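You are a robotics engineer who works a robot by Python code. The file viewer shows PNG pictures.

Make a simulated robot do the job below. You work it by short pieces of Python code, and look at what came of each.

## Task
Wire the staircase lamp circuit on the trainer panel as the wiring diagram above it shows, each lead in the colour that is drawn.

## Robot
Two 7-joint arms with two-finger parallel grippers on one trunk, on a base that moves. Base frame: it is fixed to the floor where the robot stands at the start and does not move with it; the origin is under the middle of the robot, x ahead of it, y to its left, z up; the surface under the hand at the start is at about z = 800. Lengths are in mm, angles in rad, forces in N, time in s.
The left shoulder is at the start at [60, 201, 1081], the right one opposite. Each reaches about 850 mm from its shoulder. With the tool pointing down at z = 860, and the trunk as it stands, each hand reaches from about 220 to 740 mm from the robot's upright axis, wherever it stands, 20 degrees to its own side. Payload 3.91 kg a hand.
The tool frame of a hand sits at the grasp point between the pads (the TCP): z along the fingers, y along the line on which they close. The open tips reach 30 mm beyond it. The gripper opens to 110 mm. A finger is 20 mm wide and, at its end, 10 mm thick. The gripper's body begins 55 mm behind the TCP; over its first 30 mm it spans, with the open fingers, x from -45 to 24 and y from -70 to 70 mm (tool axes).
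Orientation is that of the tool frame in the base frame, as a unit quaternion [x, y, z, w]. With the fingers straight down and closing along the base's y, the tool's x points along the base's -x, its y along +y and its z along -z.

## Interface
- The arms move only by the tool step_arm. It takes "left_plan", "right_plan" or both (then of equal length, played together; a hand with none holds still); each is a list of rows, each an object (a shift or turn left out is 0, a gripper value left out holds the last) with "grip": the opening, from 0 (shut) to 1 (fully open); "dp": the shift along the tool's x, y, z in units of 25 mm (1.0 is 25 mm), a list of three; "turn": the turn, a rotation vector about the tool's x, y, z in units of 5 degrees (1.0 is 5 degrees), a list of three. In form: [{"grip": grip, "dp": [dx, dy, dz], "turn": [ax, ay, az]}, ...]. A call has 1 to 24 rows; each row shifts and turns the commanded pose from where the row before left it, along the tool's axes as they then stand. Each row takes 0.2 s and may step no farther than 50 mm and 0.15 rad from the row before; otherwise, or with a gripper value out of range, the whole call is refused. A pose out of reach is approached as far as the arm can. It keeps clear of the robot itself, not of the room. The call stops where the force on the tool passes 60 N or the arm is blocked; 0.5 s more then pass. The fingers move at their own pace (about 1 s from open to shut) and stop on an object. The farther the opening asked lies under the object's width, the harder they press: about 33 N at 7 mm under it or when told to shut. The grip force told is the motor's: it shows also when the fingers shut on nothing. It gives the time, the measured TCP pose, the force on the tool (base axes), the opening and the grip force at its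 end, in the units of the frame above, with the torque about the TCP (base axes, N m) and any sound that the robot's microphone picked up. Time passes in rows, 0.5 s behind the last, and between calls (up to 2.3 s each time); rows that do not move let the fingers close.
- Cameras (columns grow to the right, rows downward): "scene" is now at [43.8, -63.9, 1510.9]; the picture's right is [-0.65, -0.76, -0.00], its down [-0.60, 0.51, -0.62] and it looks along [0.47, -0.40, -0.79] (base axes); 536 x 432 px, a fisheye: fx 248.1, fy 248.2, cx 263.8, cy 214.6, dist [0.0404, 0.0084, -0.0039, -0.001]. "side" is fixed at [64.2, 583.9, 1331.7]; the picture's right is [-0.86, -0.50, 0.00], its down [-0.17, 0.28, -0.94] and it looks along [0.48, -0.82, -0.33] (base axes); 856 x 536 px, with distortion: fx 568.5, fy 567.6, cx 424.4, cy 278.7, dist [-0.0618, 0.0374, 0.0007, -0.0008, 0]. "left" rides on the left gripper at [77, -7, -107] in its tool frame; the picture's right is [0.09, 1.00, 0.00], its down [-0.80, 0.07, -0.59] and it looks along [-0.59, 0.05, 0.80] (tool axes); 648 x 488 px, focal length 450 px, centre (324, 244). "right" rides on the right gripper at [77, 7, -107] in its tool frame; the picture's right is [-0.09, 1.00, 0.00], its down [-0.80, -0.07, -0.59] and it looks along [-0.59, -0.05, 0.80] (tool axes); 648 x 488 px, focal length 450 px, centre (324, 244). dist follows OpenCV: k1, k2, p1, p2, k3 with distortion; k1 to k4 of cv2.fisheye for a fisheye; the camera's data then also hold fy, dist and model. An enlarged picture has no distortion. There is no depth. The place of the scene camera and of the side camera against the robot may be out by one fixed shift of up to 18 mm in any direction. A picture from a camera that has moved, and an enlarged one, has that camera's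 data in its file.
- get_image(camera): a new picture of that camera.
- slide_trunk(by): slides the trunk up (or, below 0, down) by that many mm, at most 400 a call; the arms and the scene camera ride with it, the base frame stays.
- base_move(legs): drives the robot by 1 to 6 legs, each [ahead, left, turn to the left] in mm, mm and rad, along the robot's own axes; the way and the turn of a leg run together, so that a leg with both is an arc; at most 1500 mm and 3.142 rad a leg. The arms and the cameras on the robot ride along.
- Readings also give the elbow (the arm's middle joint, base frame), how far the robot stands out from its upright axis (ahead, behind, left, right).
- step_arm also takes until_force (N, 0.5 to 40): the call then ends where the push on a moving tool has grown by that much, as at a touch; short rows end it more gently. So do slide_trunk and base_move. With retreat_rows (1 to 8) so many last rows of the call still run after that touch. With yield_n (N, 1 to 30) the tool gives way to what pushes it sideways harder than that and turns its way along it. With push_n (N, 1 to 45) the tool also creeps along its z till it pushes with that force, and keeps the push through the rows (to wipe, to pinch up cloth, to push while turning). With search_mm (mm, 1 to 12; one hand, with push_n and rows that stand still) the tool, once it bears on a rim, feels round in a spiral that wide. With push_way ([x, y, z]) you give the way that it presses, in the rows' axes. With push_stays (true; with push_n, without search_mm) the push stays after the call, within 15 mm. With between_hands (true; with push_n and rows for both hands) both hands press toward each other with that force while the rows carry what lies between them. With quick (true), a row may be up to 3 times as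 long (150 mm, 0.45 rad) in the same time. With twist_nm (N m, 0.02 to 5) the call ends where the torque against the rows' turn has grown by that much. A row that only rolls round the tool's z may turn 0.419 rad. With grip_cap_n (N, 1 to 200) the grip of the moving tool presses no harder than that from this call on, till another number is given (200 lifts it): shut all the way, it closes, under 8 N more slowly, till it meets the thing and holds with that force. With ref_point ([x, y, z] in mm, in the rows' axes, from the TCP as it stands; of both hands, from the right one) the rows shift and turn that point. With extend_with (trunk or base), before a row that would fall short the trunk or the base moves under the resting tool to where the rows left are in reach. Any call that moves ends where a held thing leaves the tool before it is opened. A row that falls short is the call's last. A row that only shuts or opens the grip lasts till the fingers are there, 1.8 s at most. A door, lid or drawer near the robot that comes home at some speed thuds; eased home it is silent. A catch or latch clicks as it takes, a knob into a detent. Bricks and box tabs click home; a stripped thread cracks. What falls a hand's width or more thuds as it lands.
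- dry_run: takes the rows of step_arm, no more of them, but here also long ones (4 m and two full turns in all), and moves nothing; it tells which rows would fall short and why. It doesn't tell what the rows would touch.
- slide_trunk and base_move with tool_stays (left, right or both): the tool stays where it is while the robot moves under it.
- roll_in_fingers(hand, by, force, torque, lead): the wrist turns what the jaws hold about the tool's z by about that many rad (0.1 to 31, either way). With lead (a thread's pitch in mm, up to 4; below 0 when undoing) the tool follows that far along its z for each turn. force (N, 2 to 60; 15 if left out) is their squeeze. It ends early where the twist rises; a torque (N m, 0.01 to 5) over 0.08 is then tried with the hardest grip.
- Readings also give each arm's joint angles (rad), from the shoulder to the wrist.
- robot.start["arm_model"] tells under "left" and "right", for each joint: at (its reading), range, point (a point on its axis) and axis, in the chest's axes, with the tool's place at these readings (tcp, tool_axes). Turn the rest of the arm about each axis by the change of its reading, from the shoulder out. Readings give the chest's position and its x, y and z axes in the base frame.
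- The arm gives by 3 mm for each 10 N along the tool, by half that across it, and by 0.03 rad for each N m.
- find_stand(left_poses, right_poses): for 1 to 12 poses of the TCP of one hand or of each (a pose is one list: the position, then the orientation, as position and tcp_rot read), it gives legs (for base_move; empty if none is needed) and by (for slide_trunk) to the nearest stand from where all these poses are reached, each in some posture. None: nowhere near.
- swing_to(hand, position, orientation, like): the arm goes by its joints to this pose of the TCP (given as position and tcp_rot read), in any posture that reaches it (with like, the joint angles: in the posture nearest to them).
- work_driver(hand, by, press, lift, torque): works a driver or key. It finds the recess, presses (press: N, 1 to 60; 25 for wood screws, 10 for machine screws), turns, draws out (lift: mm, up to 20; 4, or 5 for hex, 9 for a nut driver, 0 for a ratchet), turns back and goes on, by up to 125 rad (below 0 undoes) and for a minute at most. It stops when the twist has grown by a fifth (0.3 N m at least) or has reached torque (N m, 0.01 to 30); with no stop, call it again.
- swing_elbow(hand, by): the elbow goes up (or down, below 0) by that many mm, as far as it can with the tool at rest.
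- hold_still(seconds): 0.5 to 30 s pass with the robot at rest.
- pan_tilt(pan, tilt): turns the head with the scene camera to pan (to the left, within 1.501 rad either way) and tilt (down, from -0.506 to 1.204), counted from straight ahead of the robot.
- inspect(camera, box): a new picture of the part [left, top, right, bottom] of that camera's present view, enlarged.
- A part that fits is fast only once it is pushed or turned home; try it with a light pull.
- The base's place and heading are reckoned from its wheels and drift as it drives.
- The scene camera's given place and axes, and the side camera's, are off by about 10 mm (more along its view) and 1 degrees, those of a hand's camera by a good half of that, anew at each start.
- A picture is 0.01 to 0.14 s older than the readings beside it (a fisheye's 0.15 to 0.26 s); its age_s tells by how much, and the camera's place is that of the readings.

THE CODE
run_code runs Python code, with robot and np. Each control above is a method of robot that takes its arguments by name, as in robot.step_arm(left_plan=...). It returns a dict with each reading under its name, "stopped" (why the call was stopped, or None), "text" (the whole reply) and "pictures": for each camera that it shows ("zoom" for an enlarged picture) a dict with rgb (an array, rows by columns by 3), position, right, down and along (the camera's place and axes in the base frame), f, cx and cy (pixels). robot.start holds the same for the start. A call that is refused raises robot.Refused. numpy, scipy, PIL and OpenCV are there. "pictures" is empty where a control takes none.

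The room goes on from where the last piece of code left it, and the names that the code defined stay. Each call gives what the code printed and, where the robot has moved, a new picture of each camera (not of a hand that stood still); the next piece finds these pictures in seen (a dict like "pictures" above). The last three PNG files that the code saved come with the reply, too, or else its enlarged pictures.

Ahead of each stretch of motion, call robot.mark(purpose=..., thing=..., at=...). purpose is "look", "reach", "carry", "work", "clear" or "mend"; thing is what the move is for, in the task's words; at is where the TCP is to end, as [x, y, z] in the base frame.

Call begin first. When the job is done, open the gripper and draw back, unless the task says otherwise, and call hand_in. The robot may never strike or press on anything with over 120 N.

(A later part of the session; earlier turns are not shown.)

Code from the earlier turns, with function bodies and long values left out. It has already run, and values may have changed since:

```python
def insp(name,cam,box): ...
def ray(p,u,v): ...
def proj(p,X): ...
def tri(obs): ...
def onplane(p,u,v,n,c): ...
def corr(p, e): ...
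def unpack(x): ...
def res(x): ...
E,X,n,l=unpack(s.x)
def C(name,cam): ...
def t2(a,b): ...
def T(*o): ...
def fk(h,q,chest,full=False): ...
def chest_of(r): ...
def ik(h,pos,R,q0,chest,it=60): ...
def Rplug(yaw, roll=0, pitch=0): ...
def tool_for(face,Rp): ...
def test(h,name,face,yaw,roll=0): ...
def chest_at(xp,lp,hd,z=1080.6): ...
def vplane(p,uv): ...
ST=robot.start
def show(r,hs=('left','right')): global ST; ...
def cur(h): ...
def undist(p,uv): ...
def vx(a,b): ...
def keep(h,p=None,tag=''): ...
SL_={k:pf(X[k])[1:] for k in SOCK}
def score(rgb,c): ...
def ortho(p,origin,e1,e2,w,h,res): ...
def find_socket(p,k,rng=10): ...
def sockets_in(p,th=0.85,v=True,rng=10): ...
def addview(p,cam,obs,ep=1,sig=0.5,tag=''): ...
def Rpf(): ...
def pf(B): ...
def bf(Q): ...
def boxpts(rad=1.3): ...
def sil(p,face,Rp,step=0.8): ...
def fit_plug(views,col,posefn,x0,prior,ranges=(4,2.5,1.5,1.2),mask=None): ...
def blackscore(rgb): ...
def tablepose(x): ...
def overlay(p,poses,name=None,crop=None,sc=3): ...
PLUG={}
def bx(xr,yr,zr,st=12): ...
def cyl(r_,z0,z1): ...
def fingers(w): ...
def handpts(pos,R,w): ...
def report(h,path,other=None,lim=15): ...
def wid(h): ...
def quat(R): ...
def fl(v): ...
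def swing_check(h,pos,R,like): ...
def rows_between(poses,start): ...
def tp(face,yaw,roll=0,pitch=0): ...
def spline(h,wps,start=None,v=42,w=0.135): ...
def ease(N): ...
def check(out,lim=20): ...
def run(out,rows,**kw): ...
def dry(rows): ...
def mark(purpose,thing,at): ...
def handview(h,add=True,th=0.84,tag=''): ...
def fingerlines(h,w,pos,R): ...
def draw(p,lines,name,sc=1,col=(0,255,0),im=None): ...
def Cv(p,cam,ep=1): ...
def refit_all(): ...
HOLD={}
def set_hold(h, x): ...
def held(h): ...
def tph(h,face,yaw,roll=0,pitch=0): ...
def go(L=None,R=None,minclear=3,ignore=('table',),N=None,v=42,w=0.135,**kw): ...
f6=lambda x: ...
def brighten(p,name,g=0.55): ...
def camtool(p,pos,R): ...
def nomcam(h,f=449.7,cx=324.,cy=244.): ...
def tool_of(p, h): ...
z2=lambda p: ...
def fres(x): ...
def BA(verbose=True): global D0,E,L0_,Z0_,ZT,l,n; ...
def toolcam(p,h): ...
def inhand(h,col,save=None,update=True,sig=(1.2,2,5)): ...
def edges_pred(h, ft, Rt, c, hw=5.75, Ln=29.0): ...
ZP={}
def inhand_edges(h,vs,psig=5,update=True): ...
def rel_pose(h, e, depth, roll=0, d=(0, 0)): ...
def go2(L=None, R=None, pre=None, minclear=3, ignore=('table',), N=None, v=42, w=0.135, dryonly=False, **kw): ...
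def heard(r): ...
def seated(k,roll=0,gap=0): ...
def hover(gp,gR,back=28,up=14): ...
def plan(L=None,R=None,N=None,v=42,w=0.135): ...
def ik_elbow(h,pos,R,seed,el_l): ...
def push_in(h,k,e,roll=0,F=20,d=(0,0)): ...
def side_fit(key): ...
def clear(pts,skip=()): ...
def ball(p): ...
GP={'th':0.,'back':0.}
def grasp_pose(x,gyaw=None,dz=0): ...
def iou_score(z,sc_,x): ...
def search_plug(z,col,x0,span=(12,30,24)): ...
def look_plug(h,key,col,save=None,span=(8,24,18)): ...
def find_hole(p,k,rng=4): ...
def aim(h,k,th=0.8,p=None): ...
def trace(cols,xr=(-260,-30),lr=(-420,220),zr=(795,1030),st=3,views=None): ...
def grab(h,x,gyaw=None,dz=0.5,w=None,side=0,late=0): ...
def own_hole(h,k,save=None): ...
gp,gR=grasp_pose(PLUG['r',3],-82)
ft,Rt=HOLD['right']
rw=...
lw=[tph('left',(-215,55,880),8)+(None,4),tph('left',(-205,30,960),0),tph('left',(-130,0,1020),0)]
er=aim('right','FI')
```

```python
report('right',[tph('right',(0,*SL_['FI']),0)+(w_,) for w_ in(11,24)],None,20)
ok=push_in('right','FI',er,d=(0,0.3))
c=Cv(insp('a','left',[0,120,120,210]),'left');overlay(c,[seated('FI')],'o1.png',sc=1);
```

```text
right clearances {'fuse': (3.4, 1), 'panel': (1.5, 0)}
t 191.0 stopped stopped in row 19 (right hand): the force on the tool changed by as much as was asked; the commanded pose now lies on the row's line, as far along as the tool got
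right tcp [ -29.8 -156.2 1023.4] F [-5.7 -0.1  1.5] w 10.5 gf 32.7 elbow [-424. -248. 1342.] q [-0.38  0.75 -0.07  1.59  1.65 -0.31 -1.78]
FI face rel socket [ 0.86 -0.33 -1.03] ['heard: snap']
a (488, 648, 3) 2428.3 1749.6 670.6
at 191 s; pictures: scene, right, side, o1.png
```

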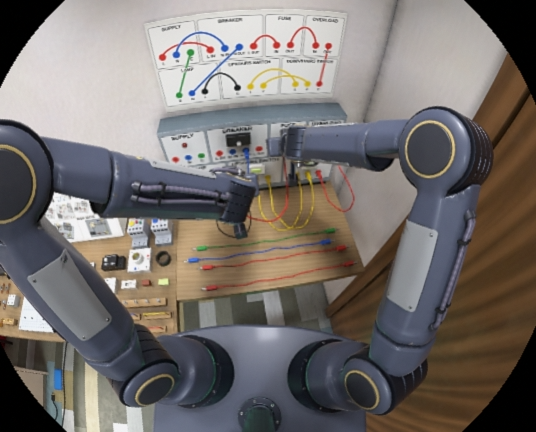

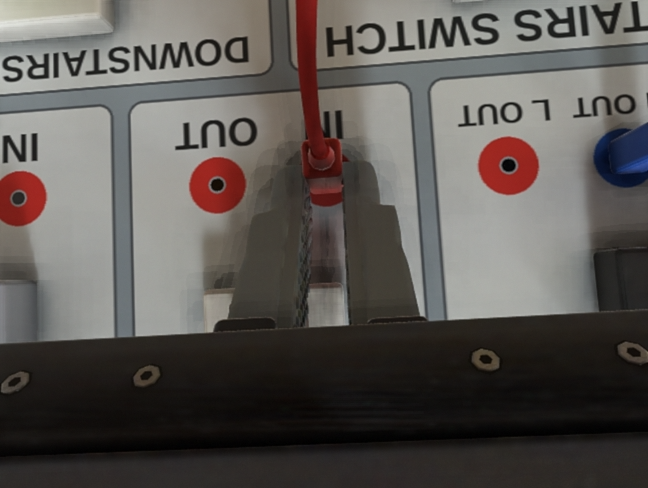

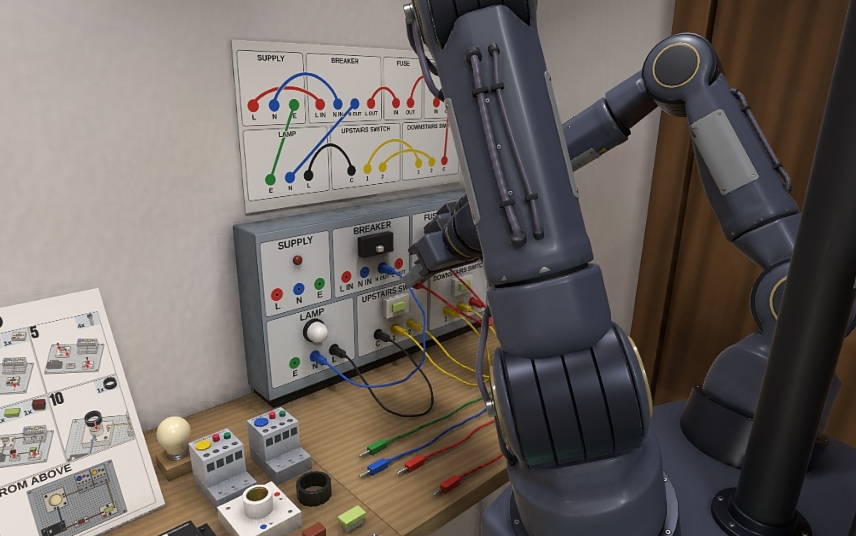

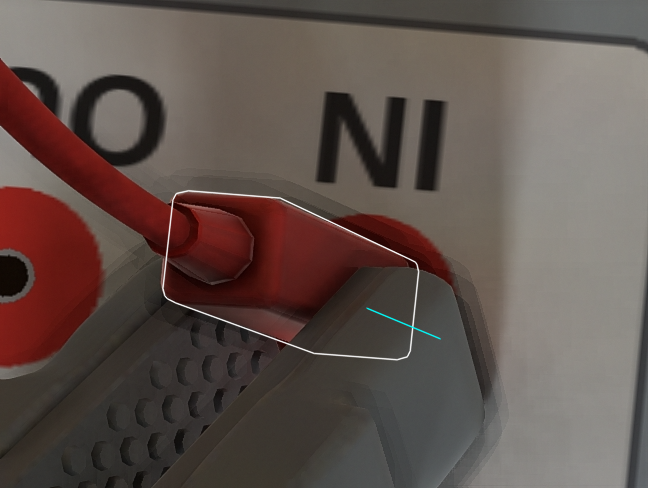

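```python
def go2(L=None,R=None,pre=None,minclear=2,ignore=('table',),N=None,v=42,w=0.135,dryonly=False,**kw):
    from scipy.spatial import cKDTree
    if pre:
        for h in pre: ST[h+'_gripper_width']=pre[h]
    out,rows=plan(L,R,N,v,w);check(out,12)
    for h in out:
        o='left' if h=='right' else 'right';c0=clear(handpts(*cur(h),wid(h)))
        for i,ps in enumerate(out[h]):
            pts=handpts(*ps);c=clear(pts)
            po=out[o][i] if o in out else cur(o)+(wid(o),)
            c['other']=float(cKDTree(handpts(*po)).query(pts)[0].min())-15
            bad={k:round(v_,1) for k,v_ in c.items() if v_<min(minclear if k not in ignore and not k.startswith('plug') else -1.5,c0.get(k,99)-.5)}
            if bad: raise RuntimeError(f'not moved: {h} row {i} {bad}')
    if pre:
        for h in rows:
            if h in pre:
                rel=cur(h)[1].T@n*0.27*min(0,float(np.array(ST[h+'_wrist_force'])@n))
                rows[h]=[{'grip':pre[h]/110,'dp':fl(rel/25)},{'grip':pre[h]/110}]+rows[h]
            else: rows[h]=[{'dp':[0,0,0]}]*2+rows[h]
    t=robot.dry_run(**{h+'_plan':rows[h][:24] for h in rows})['text']
    if t.strip()!='every row is in reach' or dryonly: print(t);raise RuntimeError('not moved')
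    return run(out,rows,**kw)
pr_,Rr=cur('right')
rw=[(pr_-Rr[:,2]*45,Rr),tp((-105,-225,1045),0),tp((-175,-275,985),-12)]
lw=[tph('left',(-110,-65,1014),0),tph('left',(-42,*SL_['BLO']),0)]
mark('carry','left plug of the near red lead to breaker L OUT',tph('left',(0,*SL_['BLO']),0)[0])
LAG={'left':4};r=go2(L=lw,R=rw,pre={'right':24},v=35);LAG={}
el=aim('left','BLO');el2=own_hole('left','BLO','o1.png')
```

```text
left clearances {}
right clearances {'fuse': (4.1, 0), 'plugFI': (5.1, 0)}
t 193.9 stopped None
left tcp [ -76.5  -91.7 1020.8] F [ 0.8  0.  -0.7] w 10.8 gf 32.8 elbow [-368.  113. 1346.] q [-0.58  0.79 -0.02  1.66 -1.55  0.76  1.85]
right tcp [-209.  -268.9 1006. ] F [ 0.   0.6 -0.9] w 23.9 gf 0.0 elbow [-541. -318. 1381.] q [-0.08  0.35  0.05  2.27  0.78 -0.5  -0.9 ]
left rows 12 miss [ 0.4 -0.7 -1.8] [ 0.11 -0.14 -0.1 ]
right rows 12 miss [-1.2 -0.9 -1.5] [ 0.08 -0.88 -0.06]
BLO seen [('BLI', [-1.8, -0.9], 0.87), ('BNI', [-1.6, -0.9], 0.89), ('FO', [-1.2, -0.9], 0.89)] face rel. socket (picture) [-41.4   -0.15  -1.95] (reading) [-41.49  -0.73  -1.76]
BLO hole off [-1.3 -0.9] 0.86 face rel socket [-41.4   -0.37  -1.91]
at 194 s; pictures: scene, right, left, side, o1.png
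```

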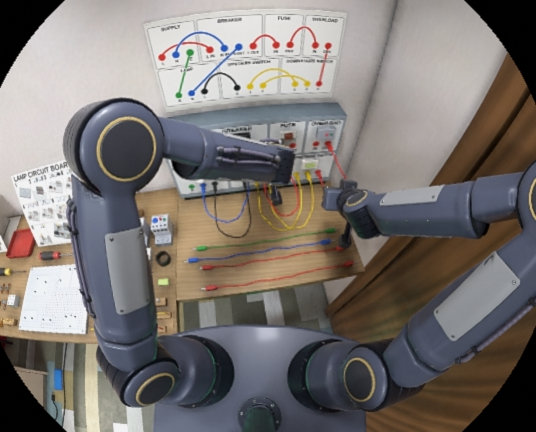

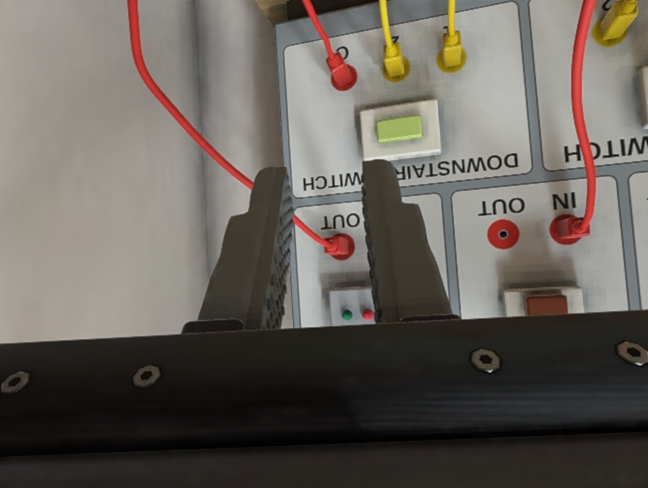

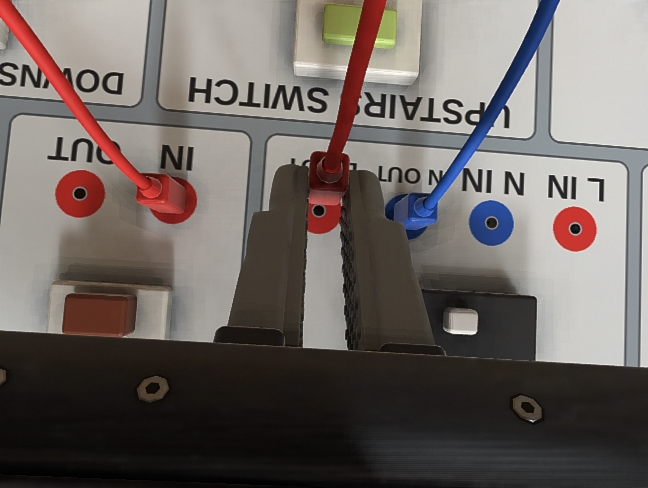

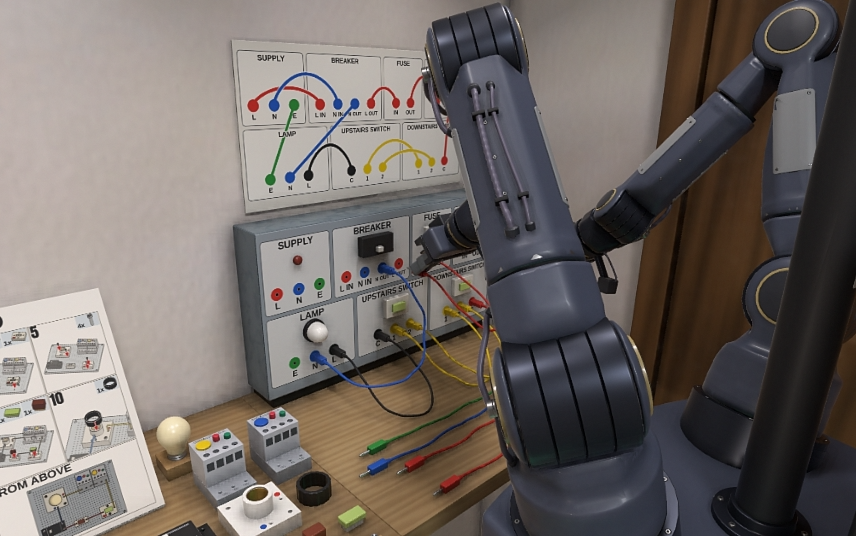

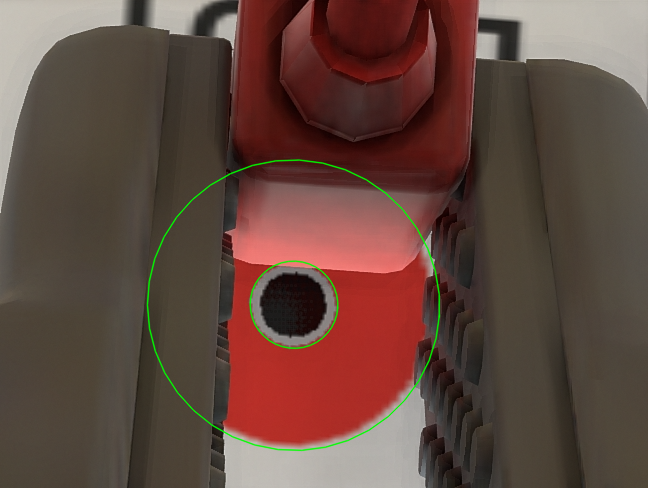

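```python
ok=push_in('left','BLO',(el+el2)/2,d=(0,0.2))
if ok:
    x5=side_fit(('l',5));PLUG['l',5]=x5+[-1.2,1.0,0]
    GP.update(th=0,back=1.5)
    pl_,Rl=cur('left');gp,gR=grasp_pose(PLUG['l',5],82)
    lw=[(pl_-Rl[:,2]*45,Rl),tp((-140,-30,1030),3),tp((-205,80,935),35),(hover(gp,gR,14,26),gR)]
    mark('reach','left plug of the green lead',gp)
    r=go2(L=lw,pre={'left':25},v=38)
    x,dd=look_plug('left',('l',5),'green','o1.png',(4,8,6))
```

```text
t 198.3 stopped stopped in row 19 (left hand): the force on the tool changed by as much as was asked; the commanded pose now lies on the row's line, as far along as the tool got
left tcp [ -36.5  -90.7 1024.8] F [-4.3  1.2 -0.8] w 10.8 gf 33.3 elbow [-351.  115. 1331.] q [-0.51  0.84 -0.01  1.52 -1.47  0.73  1.7 ]
BLO face rel socket [-1.82  0.29  1.72] ['heard: snap']
('l', 5) [-202.27  138.63   90.38] (array([-201.39,  138.34,   90.3 ]), [90], 0.022724027976470555, np.float64(-0.4974734739274633))
left clearances {'brk': (2.8, 0), 'plugBNO': (10.9, 0), 'plugBLO': (6.3, 0)}
t 202.9 stopped None
left tcp [-205.3   92.4  856.5] F [-0.5 -0.   0.2] w 24.8 gf 0.0 elbow [-309.   59. 1265.] q [-0.49  1.13 -0.14  1.71 -0.98  1.27  2.83]
left rows 21 miss [ 1.1 -1.4 -1.6] [ 0.4  -0.75  0.23]
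('l', 5) was [-202.59  139.34   90.3 ] now [-200.36  141.42   89.72] 0.8 [71] 0.07 reading-picture [-2.87 -0.61  0.1 ]
at 203 s; pictures: scene, left, side, o1.png
```

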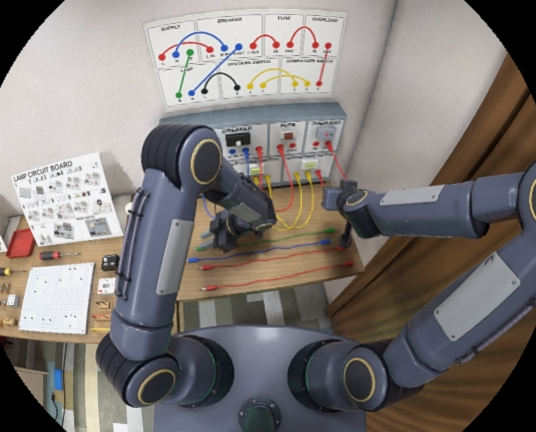

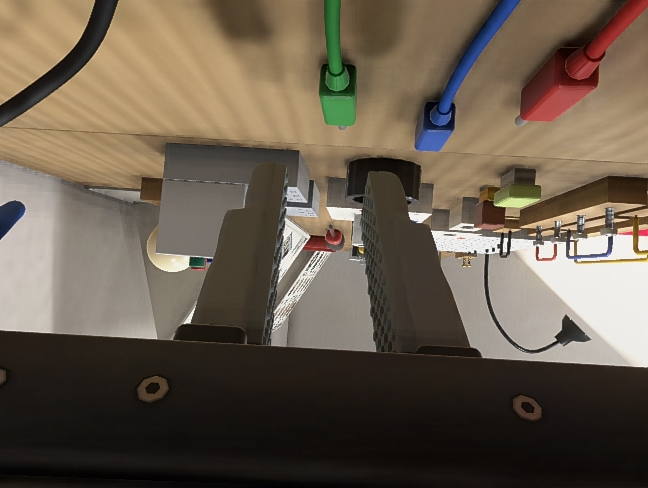

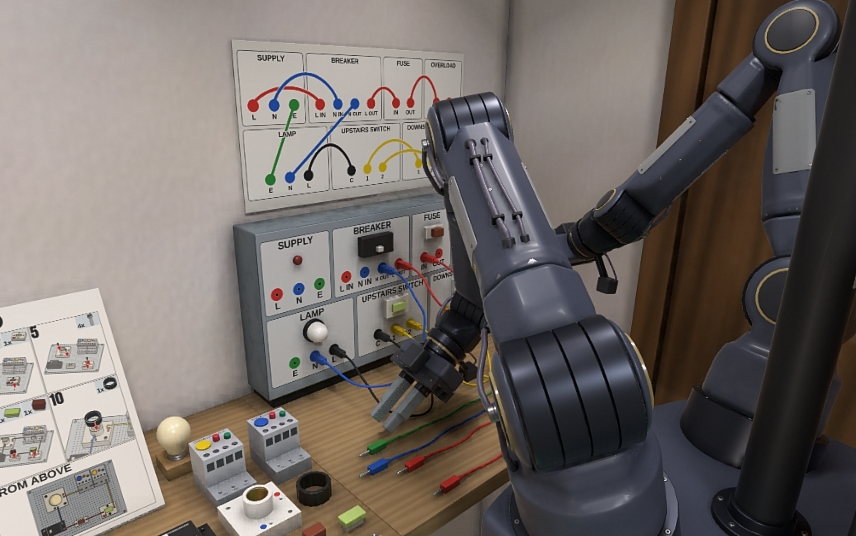

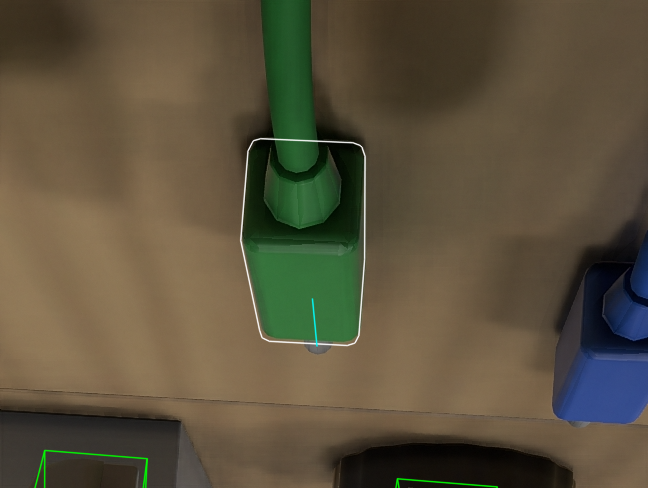

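```python
GP.update(th=0,back=0.5)
r=grab('left',np.array([-202.9,139.6,90]),84,0.2)
```

```text
t 204.7 stopped None
left tcp [-205.3  104.4  823.9] F [-0.2  0.   0.8] w 10.7 gf 32.6 elbow [-296.   54. 1243.] q [-0.45  1.2  -0.16  1.68 -0.98  1.22  2.85]
miss [-0.7 -1.2  0.6] low corner 801.9
left hold [-5.21  0.   41.97] 130.38 nominal [-4.37  0.   40.13] 130.0
[[366.0, 98.0], [351.0, 319.0], [318.0, 413.0]]
at 205 s; pictures: scene, left, side, 297_zoom.png
```

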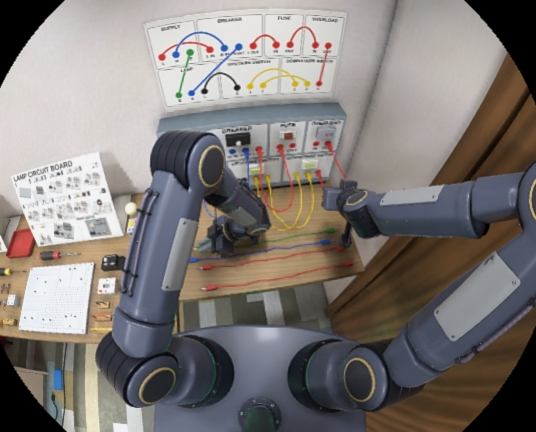

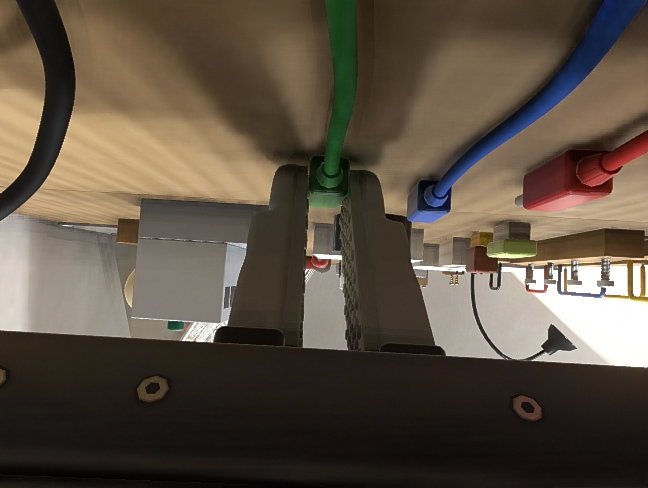

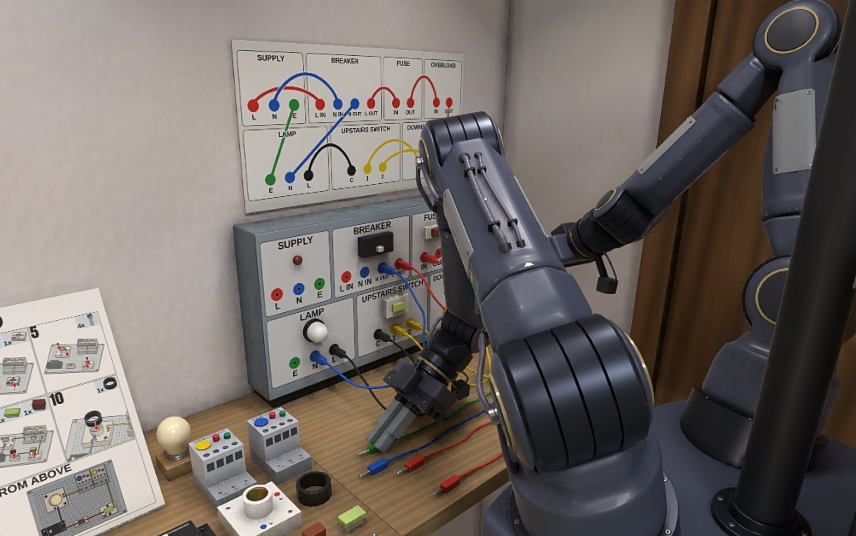

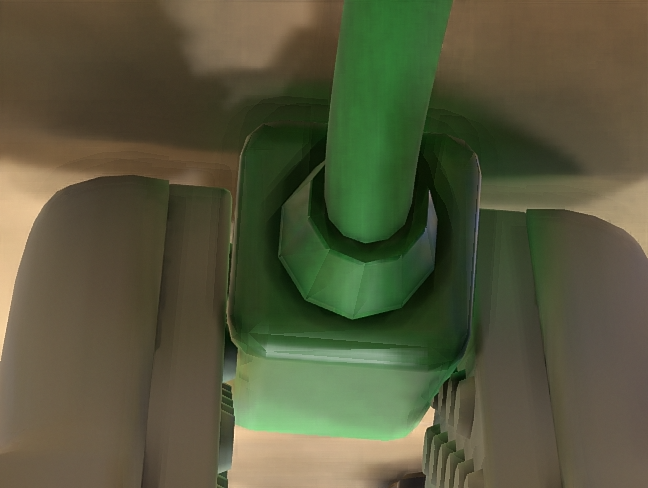

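```python
inhand_edges('left',[129,351,436])
GP.update(th=0,back=1.5)
PLUG['r',5]=np.array([-203,-311.5,-90.]);gp,gR=grasp_pose(PLUG['r',5],-82)
lw=[tph('left',(-204,132,824),78),tph('left',(-203,103,848),46),tph('left',(-196,72,858),16)]
rw=[tp((-195,-295,905),-48),(hover(gp,gR,12,26),gR,24)]
mark('reach','right plug of the green lead',gp)
LAG={'right':2};r=go2(L=lw,R=rw,v=35);LAG={}
x,dd=look_plug('right',('r',5),'green','o1.png')
print(PLUG['r',6],fit_plug([Cv(robot.get_image(camera='right')['pictures']['right'],'right')],'blue',tablepose,PLUG['r',6],np.array([9,9,20])))
```

```text
left along,up,nose-down [0.06 1.47 0.42] pred [[363.0, 129.0], [348.0, 351.0], [316.0, 436.0]]
left clearances {'other': (2.0, 7)}
right clearances {'other': (2.0, 7)}
t 207.8 stopped None
left tcp [-229.    64.7  878.7] F [ 0.8  0.4 -0.8] w 10.8 gf 32.7 elbow [-363.   59. 1323.] q [-0.67  0.96 -0.2   2.33 -2.05  0.96  3.02]
right tcp [-207.  -267.1  857.3] F [ 1.3 -1.5  0.3] w 23.9 gf 0.1 elbow [-348. -233. 1250.] q [-0.27  1.09  0.05  1.73  1.7  -1.28 -0.45]
left rows 13 miss [ 1.2  2.5 -1. ] [-0.09  0.22 -0.2 ]
right rows 13 miss [-0.3  0.4  0.5] [-0.02  0.09  0.19]
('r', 5) was [-203.  -311.5  -90. ] now [-200.6  -315.49  -84.56] 0.83 [74] 0.05 reading-picture [-2.28  0.8   1.19]
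[-240.95 -286.79  -89.14] (array([-240.42, -285.75,  -89.95]), [61], 0.0577082146402621, np.float64(-0.5585899737473031))
at 208 s; pictures: scene, right, left, side, o1.png
```

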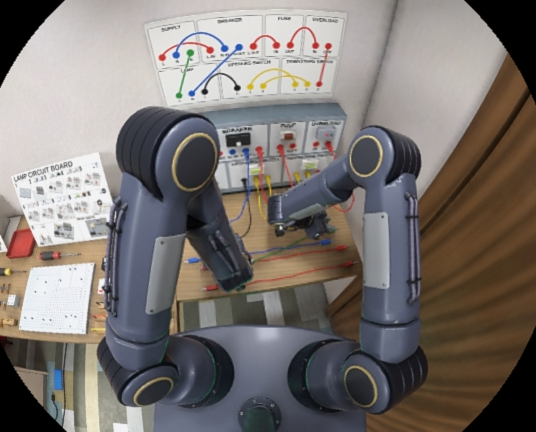

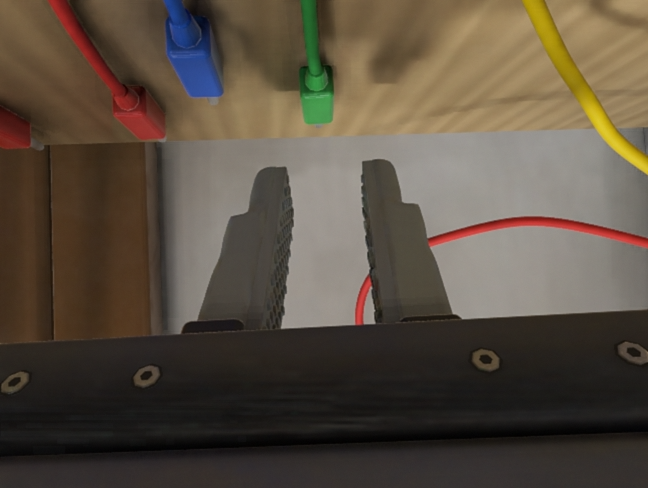

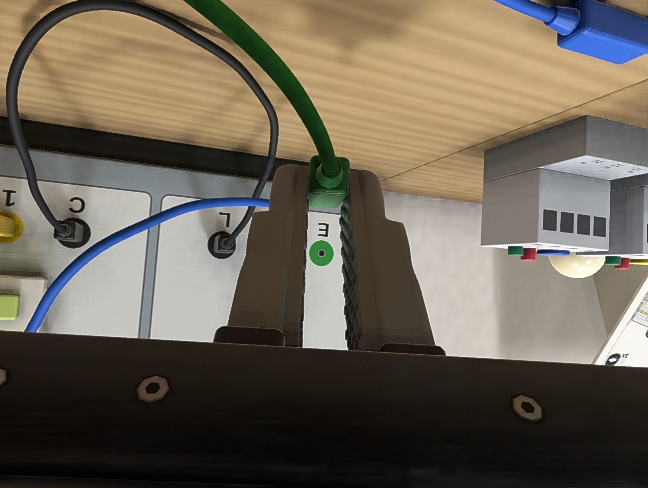

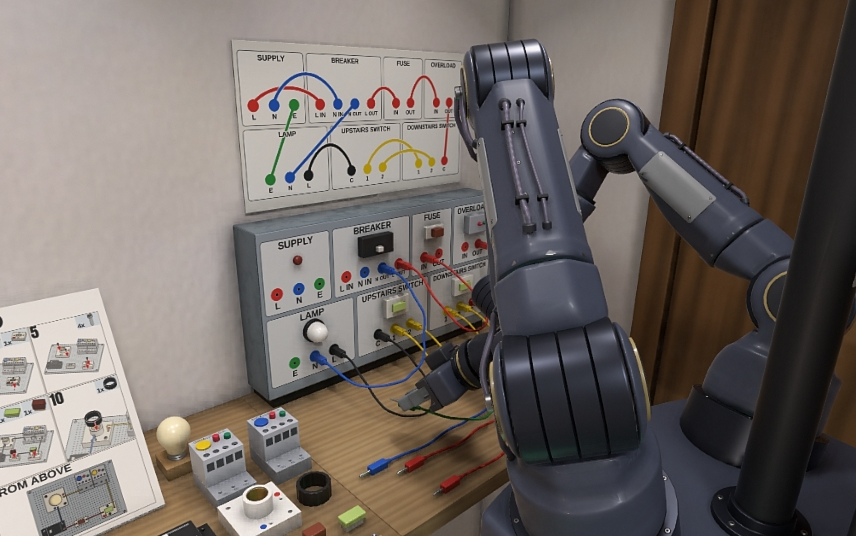

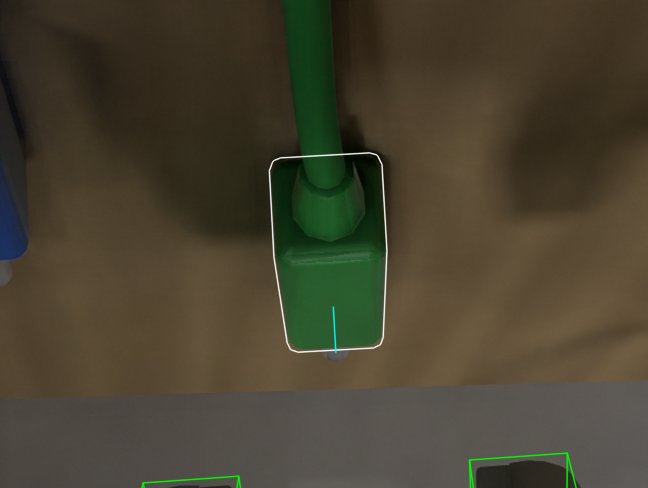

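```python
GP.update(th=0,back=2)
r=grab('right',np.array([-202.3,-313.9,-84.5]),-83,0.0)
```

```text
t 209.6 stopped None
right tcp [-206.5 -278.7  821.7] F [-0.2 -0.5  0.5] w 10.8 gf 33.2 elbow [-328. -233. 1227.] q [-0.24  1.18  0.02  1.69  1.66 -1.24 -0.41]
miss [-0.3 -0.2 -1.4] low corner 799.8
right hold [-6.7   0.   40.66] 130.03 nominal [-4.37  0.   40.13] 130.0
[[315.0, 116.0], [327.0, 327.0], [351.0, 412.0]]
at 210 s; pictures: scene, right, side, 306_zoom.png
```

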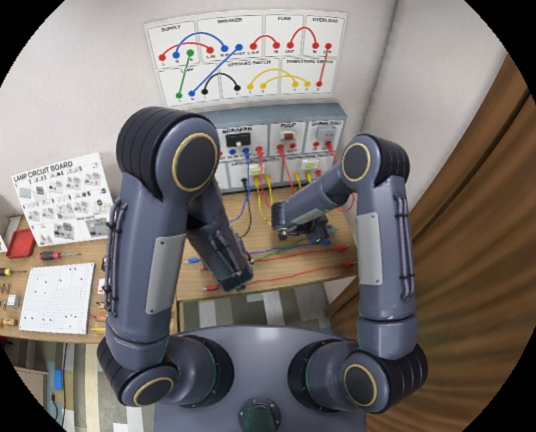

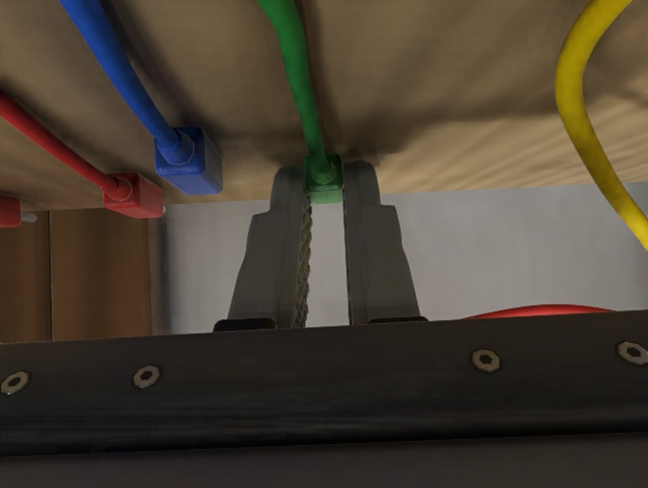

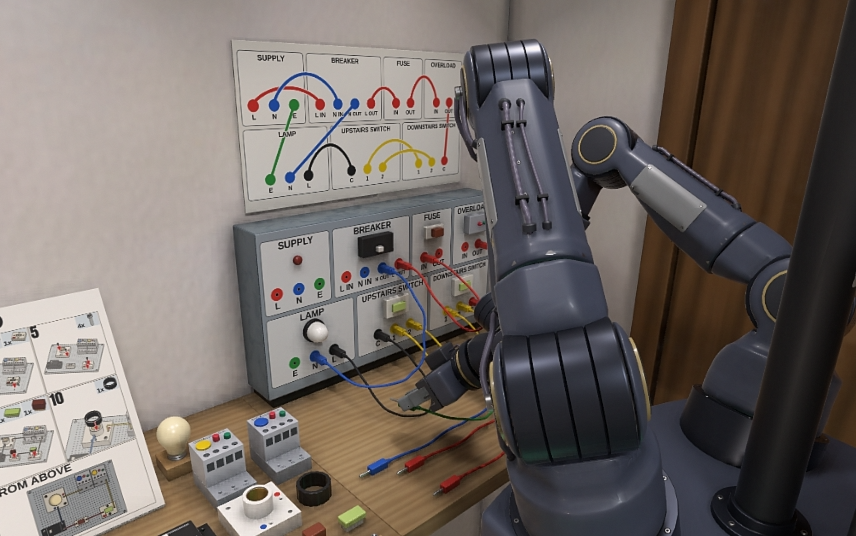

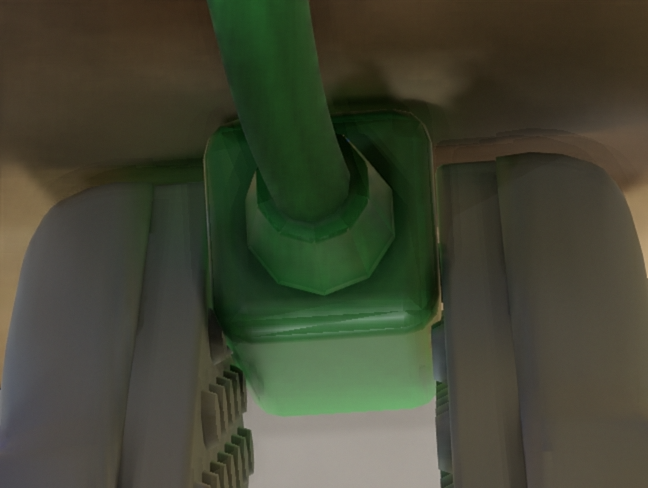

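```python
inhand_edges('right',[117,327,412])
rw=[tph('right',(-208,-308,826),-79),tph('right',(-222,-245,885),-45),tph('right',(-212,-130,965),-12),tph('right',(-165,-30,1010),0)]
lw=[tph('left',(-192,100,868),6),tph('left',(-150,140,875),0),tph('left',(-42,*SL_['LE']),0)]
out,rows=plan(lw,rw,None,35)
def chord(out):
    ft=[pf(o[0]+o[1]@(HOLD[h][0]-30*HOLD[h][1][:,0])) for h in('left','right') for o in out[h]];N=len(ft)//2
    return np.round([np.linalg.norm(ft[i]-ft[N+i]) for i in range(N)])
LAG={'left':3};out,rows=plan(lw,rw,None,35);print(chord(out))
assert chord(out).max()<372
mark('carry','green lead to lamp E and supply E',tph('left',(0,*SL_['LE']),0)[0])
r=go2(L=lw,R=rw,v=35);LAG={}
el=own_hole('left','LE','o1.png')
```

```text
right along,up,nose-down [0.05 0.   0.09] pred [[315.0, 117.0], [327.0, 328.0], [351.0, 412.0]]
[350. 341. 330. 330. 338. 355. 356. 345. 338. 331. 321. 301. 277. 261. 253.]
left clearances {}
right clearances {}
t 213.8 stopped None
left tcp [-78.3 139.4 891.7] F [-0.3 -0.4  0.2] w 10.7 gf 32.4 elbow [-313.  262. 1303.] q [ 0.12  0.76  0.06  2.08 -2.64  0.73  2.51]
right tcp [-199.5  -30.7 1032. ] F [1.2 0.3 0.4] w 10.8 gf 33.1 elbow [-475. -228. 1378.] q [-0.57  0.61  0.25  2.07  1.33 -0.77 -1.13]
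left rows 15 miss [-0.7 -1.4  0.3] [-0.02 -0.45  0.41]
right rows 15 miss [ 1.  -0.7  1. ] [ 0.19 -0.14 -0.1 ]
LE hole off [ 0.1 -0.5] 0.95 face rel socket [-41.91  -0.63   0.21]
at 214 s; pictures: scene, right, left, side, o1.png
```

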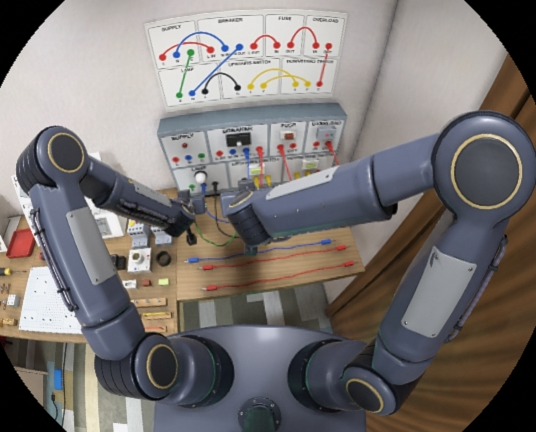

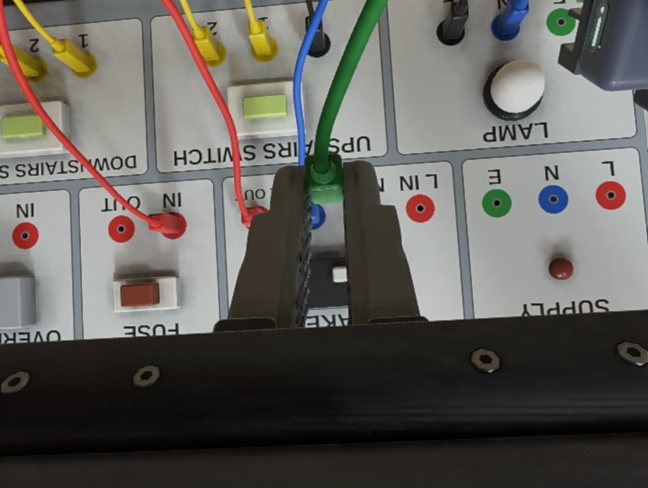

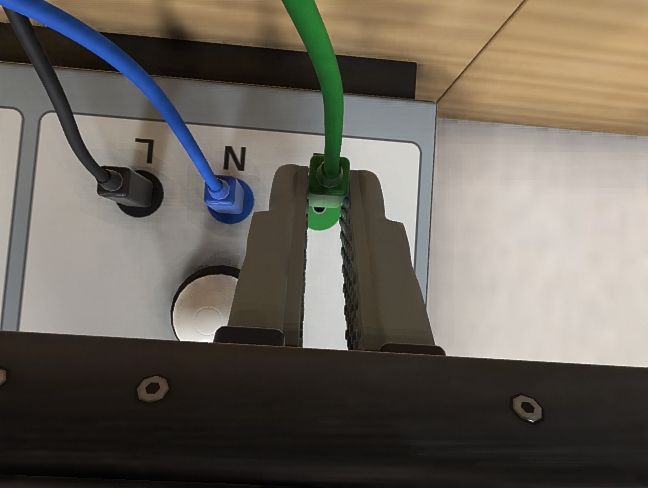

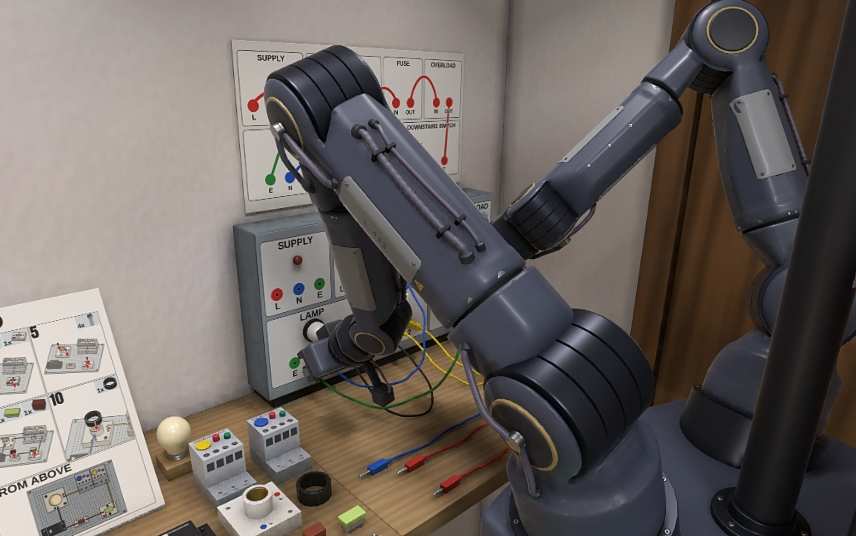

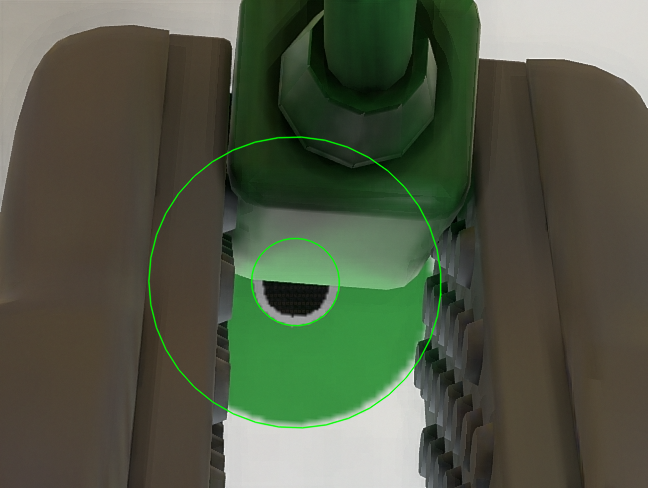

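```python
ok=push_in('left','LE',el,d=(0,0.1))
if ok:
    pl_,Rl=cur('left')
    lw=[(pl_-Rl[:,2]*45,Rl),tp((-110,200,935),3),tp((-195,245,925),8)]
    rw=[tph('right',(-125,45,1010),0),tph('right',(-42,*SL_['SE']),0)]
    mark('carry','right plug of the green lead to supply E',tph('right',(0,*SL_['SE']),0)[0])
    LAG={'right':4};r=go2(L=lw,R=rw,pre={'left':24},v=35);LAG={}
    er=aim('right','SE');er2=own_hole('right','SE','o1.png')
```

```text
t 218.5 stopped stopped in row 20 (left hand): the force on the tool changed by as much as was asked; the commanded pose now lies on the row's line, as far along as the tool got
left tcp [-34.7 141.3 891.9] F [-4.7 -0.8  3.5] w 10.7 gf 33.1 elbow [-306.  258. 1294.] q [ 0.13  0.79  0.04  1.92 -2.58  0.59  2.42]
LE face rel socket [0.75 0.18 0.25] ['heard: snap']
left clearances {'plugLN': (11.3, 0), 'plugLE': (4.7, 0), 'lamp': (6.1, 0)}
right clearances {}
t 221.5 stopped None
left tcp [-229.1  239.   947.2] F [-0.2 -0.5 -1.2] w 23.7 gf 0.0 elbow [-437.  320. 1369.] q [ 0.36  0.31  0.07  2.61 -2.82  0.82  2.64]
right tcp [ -76.6   82.4 1019.3] F [-0.2  0.   0.2] w 10.7 gf 33.1 elbow [-390. -143. 1303.] q [-0.65  1.02  0.26  1.42  1.53 -0.81 -1.47]
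left rows 13 miss [-0.9 -1.4 -0.3] [-0.04 -0.21  0.05]
right rows 13 miss [ 0.9 -1.7 -1.5] [ 0.19 -0.14 -0.1 ]
SE seen [('SL', [-1.1, -0.4], 0.85), ('SN', [-1.1, -0.3], 0.9), ('BLI', [-0.9, -0.1], 0.85), ('BNI', [-0.6, -0.2], 0.87)] face rel. socket (picture) [-40.53  -0.8   -1.57] (reading) [-41.05  -1.67  -1.38]
SE hole off [-1.  -0.5] 0.96 face rel socket [-40.53  -0.77  -1.32]
at 221 s; pictures: scene, right, left, side, o1.png
```

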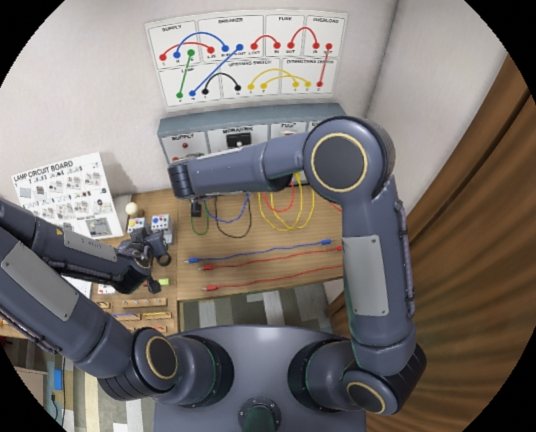

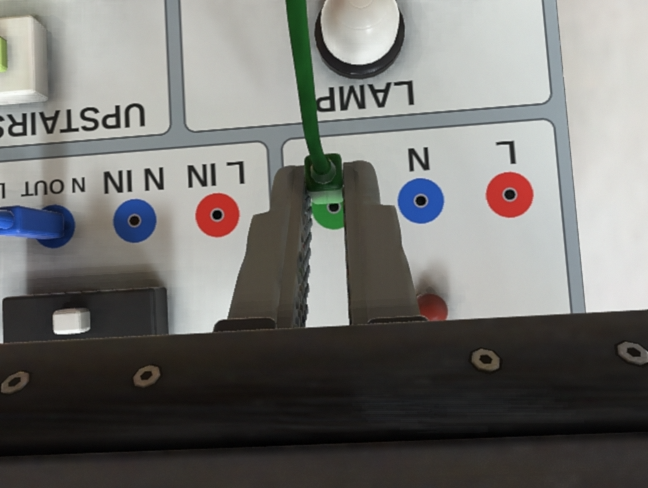

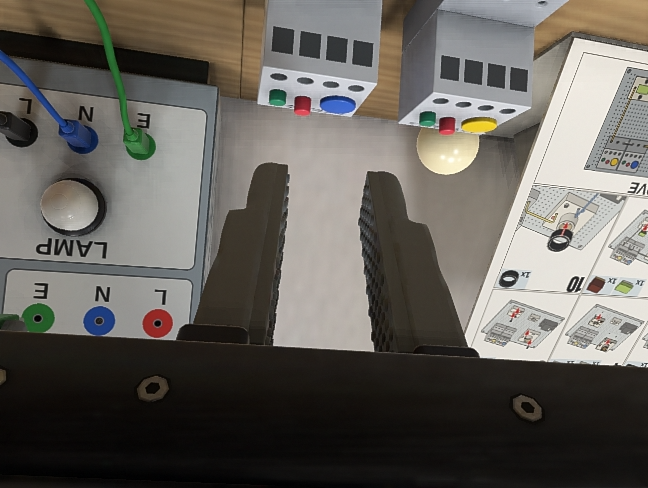

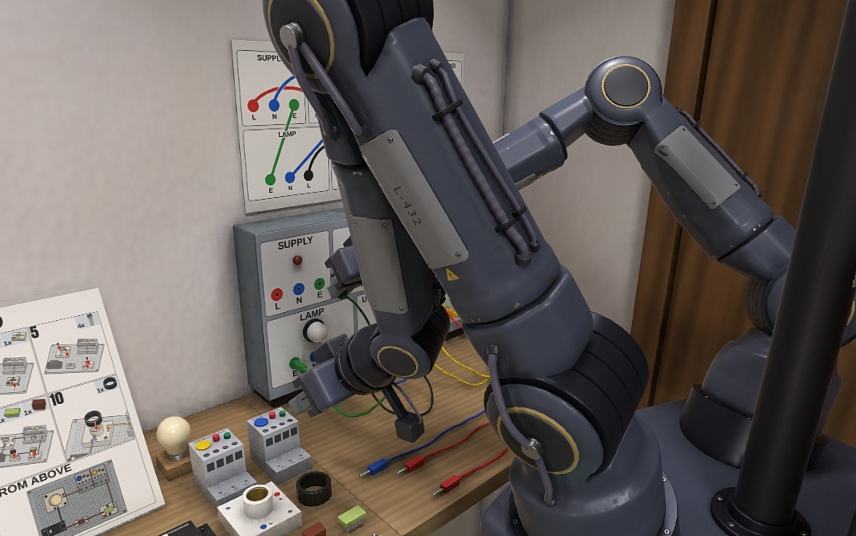

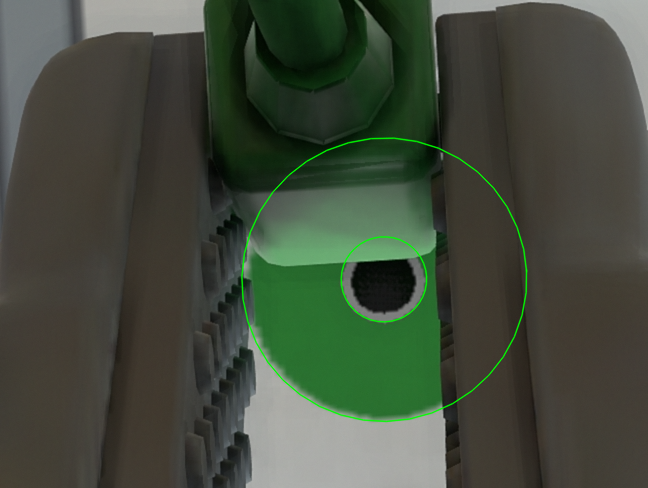

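```python
ok=push_in('right','SE',(er+er2)/2,d=(0,0.3))
if ok:
    PLUG['l',6]=np.array([-240.8,167.3,90.2]);GP.update(th=0,back=0.5)
    pr_,Rr=cur('right');gp,gR=grasp_pose(PLUG['l',6],84)
    rw=[(pr_-Rr[:,2]*45,Rr),tp((-115,-60,1045),0),tp((-200,-275,975),-14)]
    lw=[tp((-228,195,890),45),(hover(gp,gR,14,26),gR)]
    mark('reach','left plug of the second blue lead',gp)
    LAG={'left':5};r=go2(L=lw,R=rw,pre={'right':24},v=38);LAG={}
    x,dd=look_plug('left',('l',6),'blue','o1.png',(4,8,6));side_fit(('l',6))
```

```text
t 225.9 stopped stopped in row 20 (right hand): the force on the tool changed by as much as was asked; the commanded pose now lies on the row's line, as far along as the tool got
right tcp [ -35.8   84.5 1022.8] F [-4.4 -2.3 -0.3] w 10.7 gf 33.6 elbow [-369. -138. 1282.] q [-0.61  1.1   0.28  1.23  1.6  -0.81 -1.65]
SE face rel socket [-0.45  0.16  1.72] ['heard: snap']
left clearances {}
right clearances {'plugSE': (5.1, 0)}
t 230.6 stopped None
left tcp [-241.8  120.7  856.8] F [-0.6  0.   0.1] w 23.7 gf 0.1 elbow [-285.  120. 1262.] q [-0.29  1.07  0.09  1.87 -1.14  1.38  3.01]
right tcp [-229.2 -268.1  992.7] F [-0.3  0.   0.7] w 24.1 gf 0.1 elbow [-542. -327. 1381.] q [-0.02  0.35  0.12  2.34  0.74 -0.59 -0.84]
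left rows 19 miss [ 1.8 -2.  -1.3] [ 0.11  0.22 -0.22]
right rows 19 miss [ 3.3 -1.3 -4.8] [ 0.06 -0.41  0.27]
('l', 6) was [-240.8  167.3   90.2] now [-239.51  165.54   89.89] 0.78 [73] 0.04 reading-picture [ 0.42  0.26 -0.07]
('l', 6) [-240.8  167.3   90.2] (array([-239.02,  166.42,   90.16]), [91], 0.022241397095475516, np.float64(-0.5147124859597426))
at 231 s; pictures: scene, right, left, side, o1.png
```

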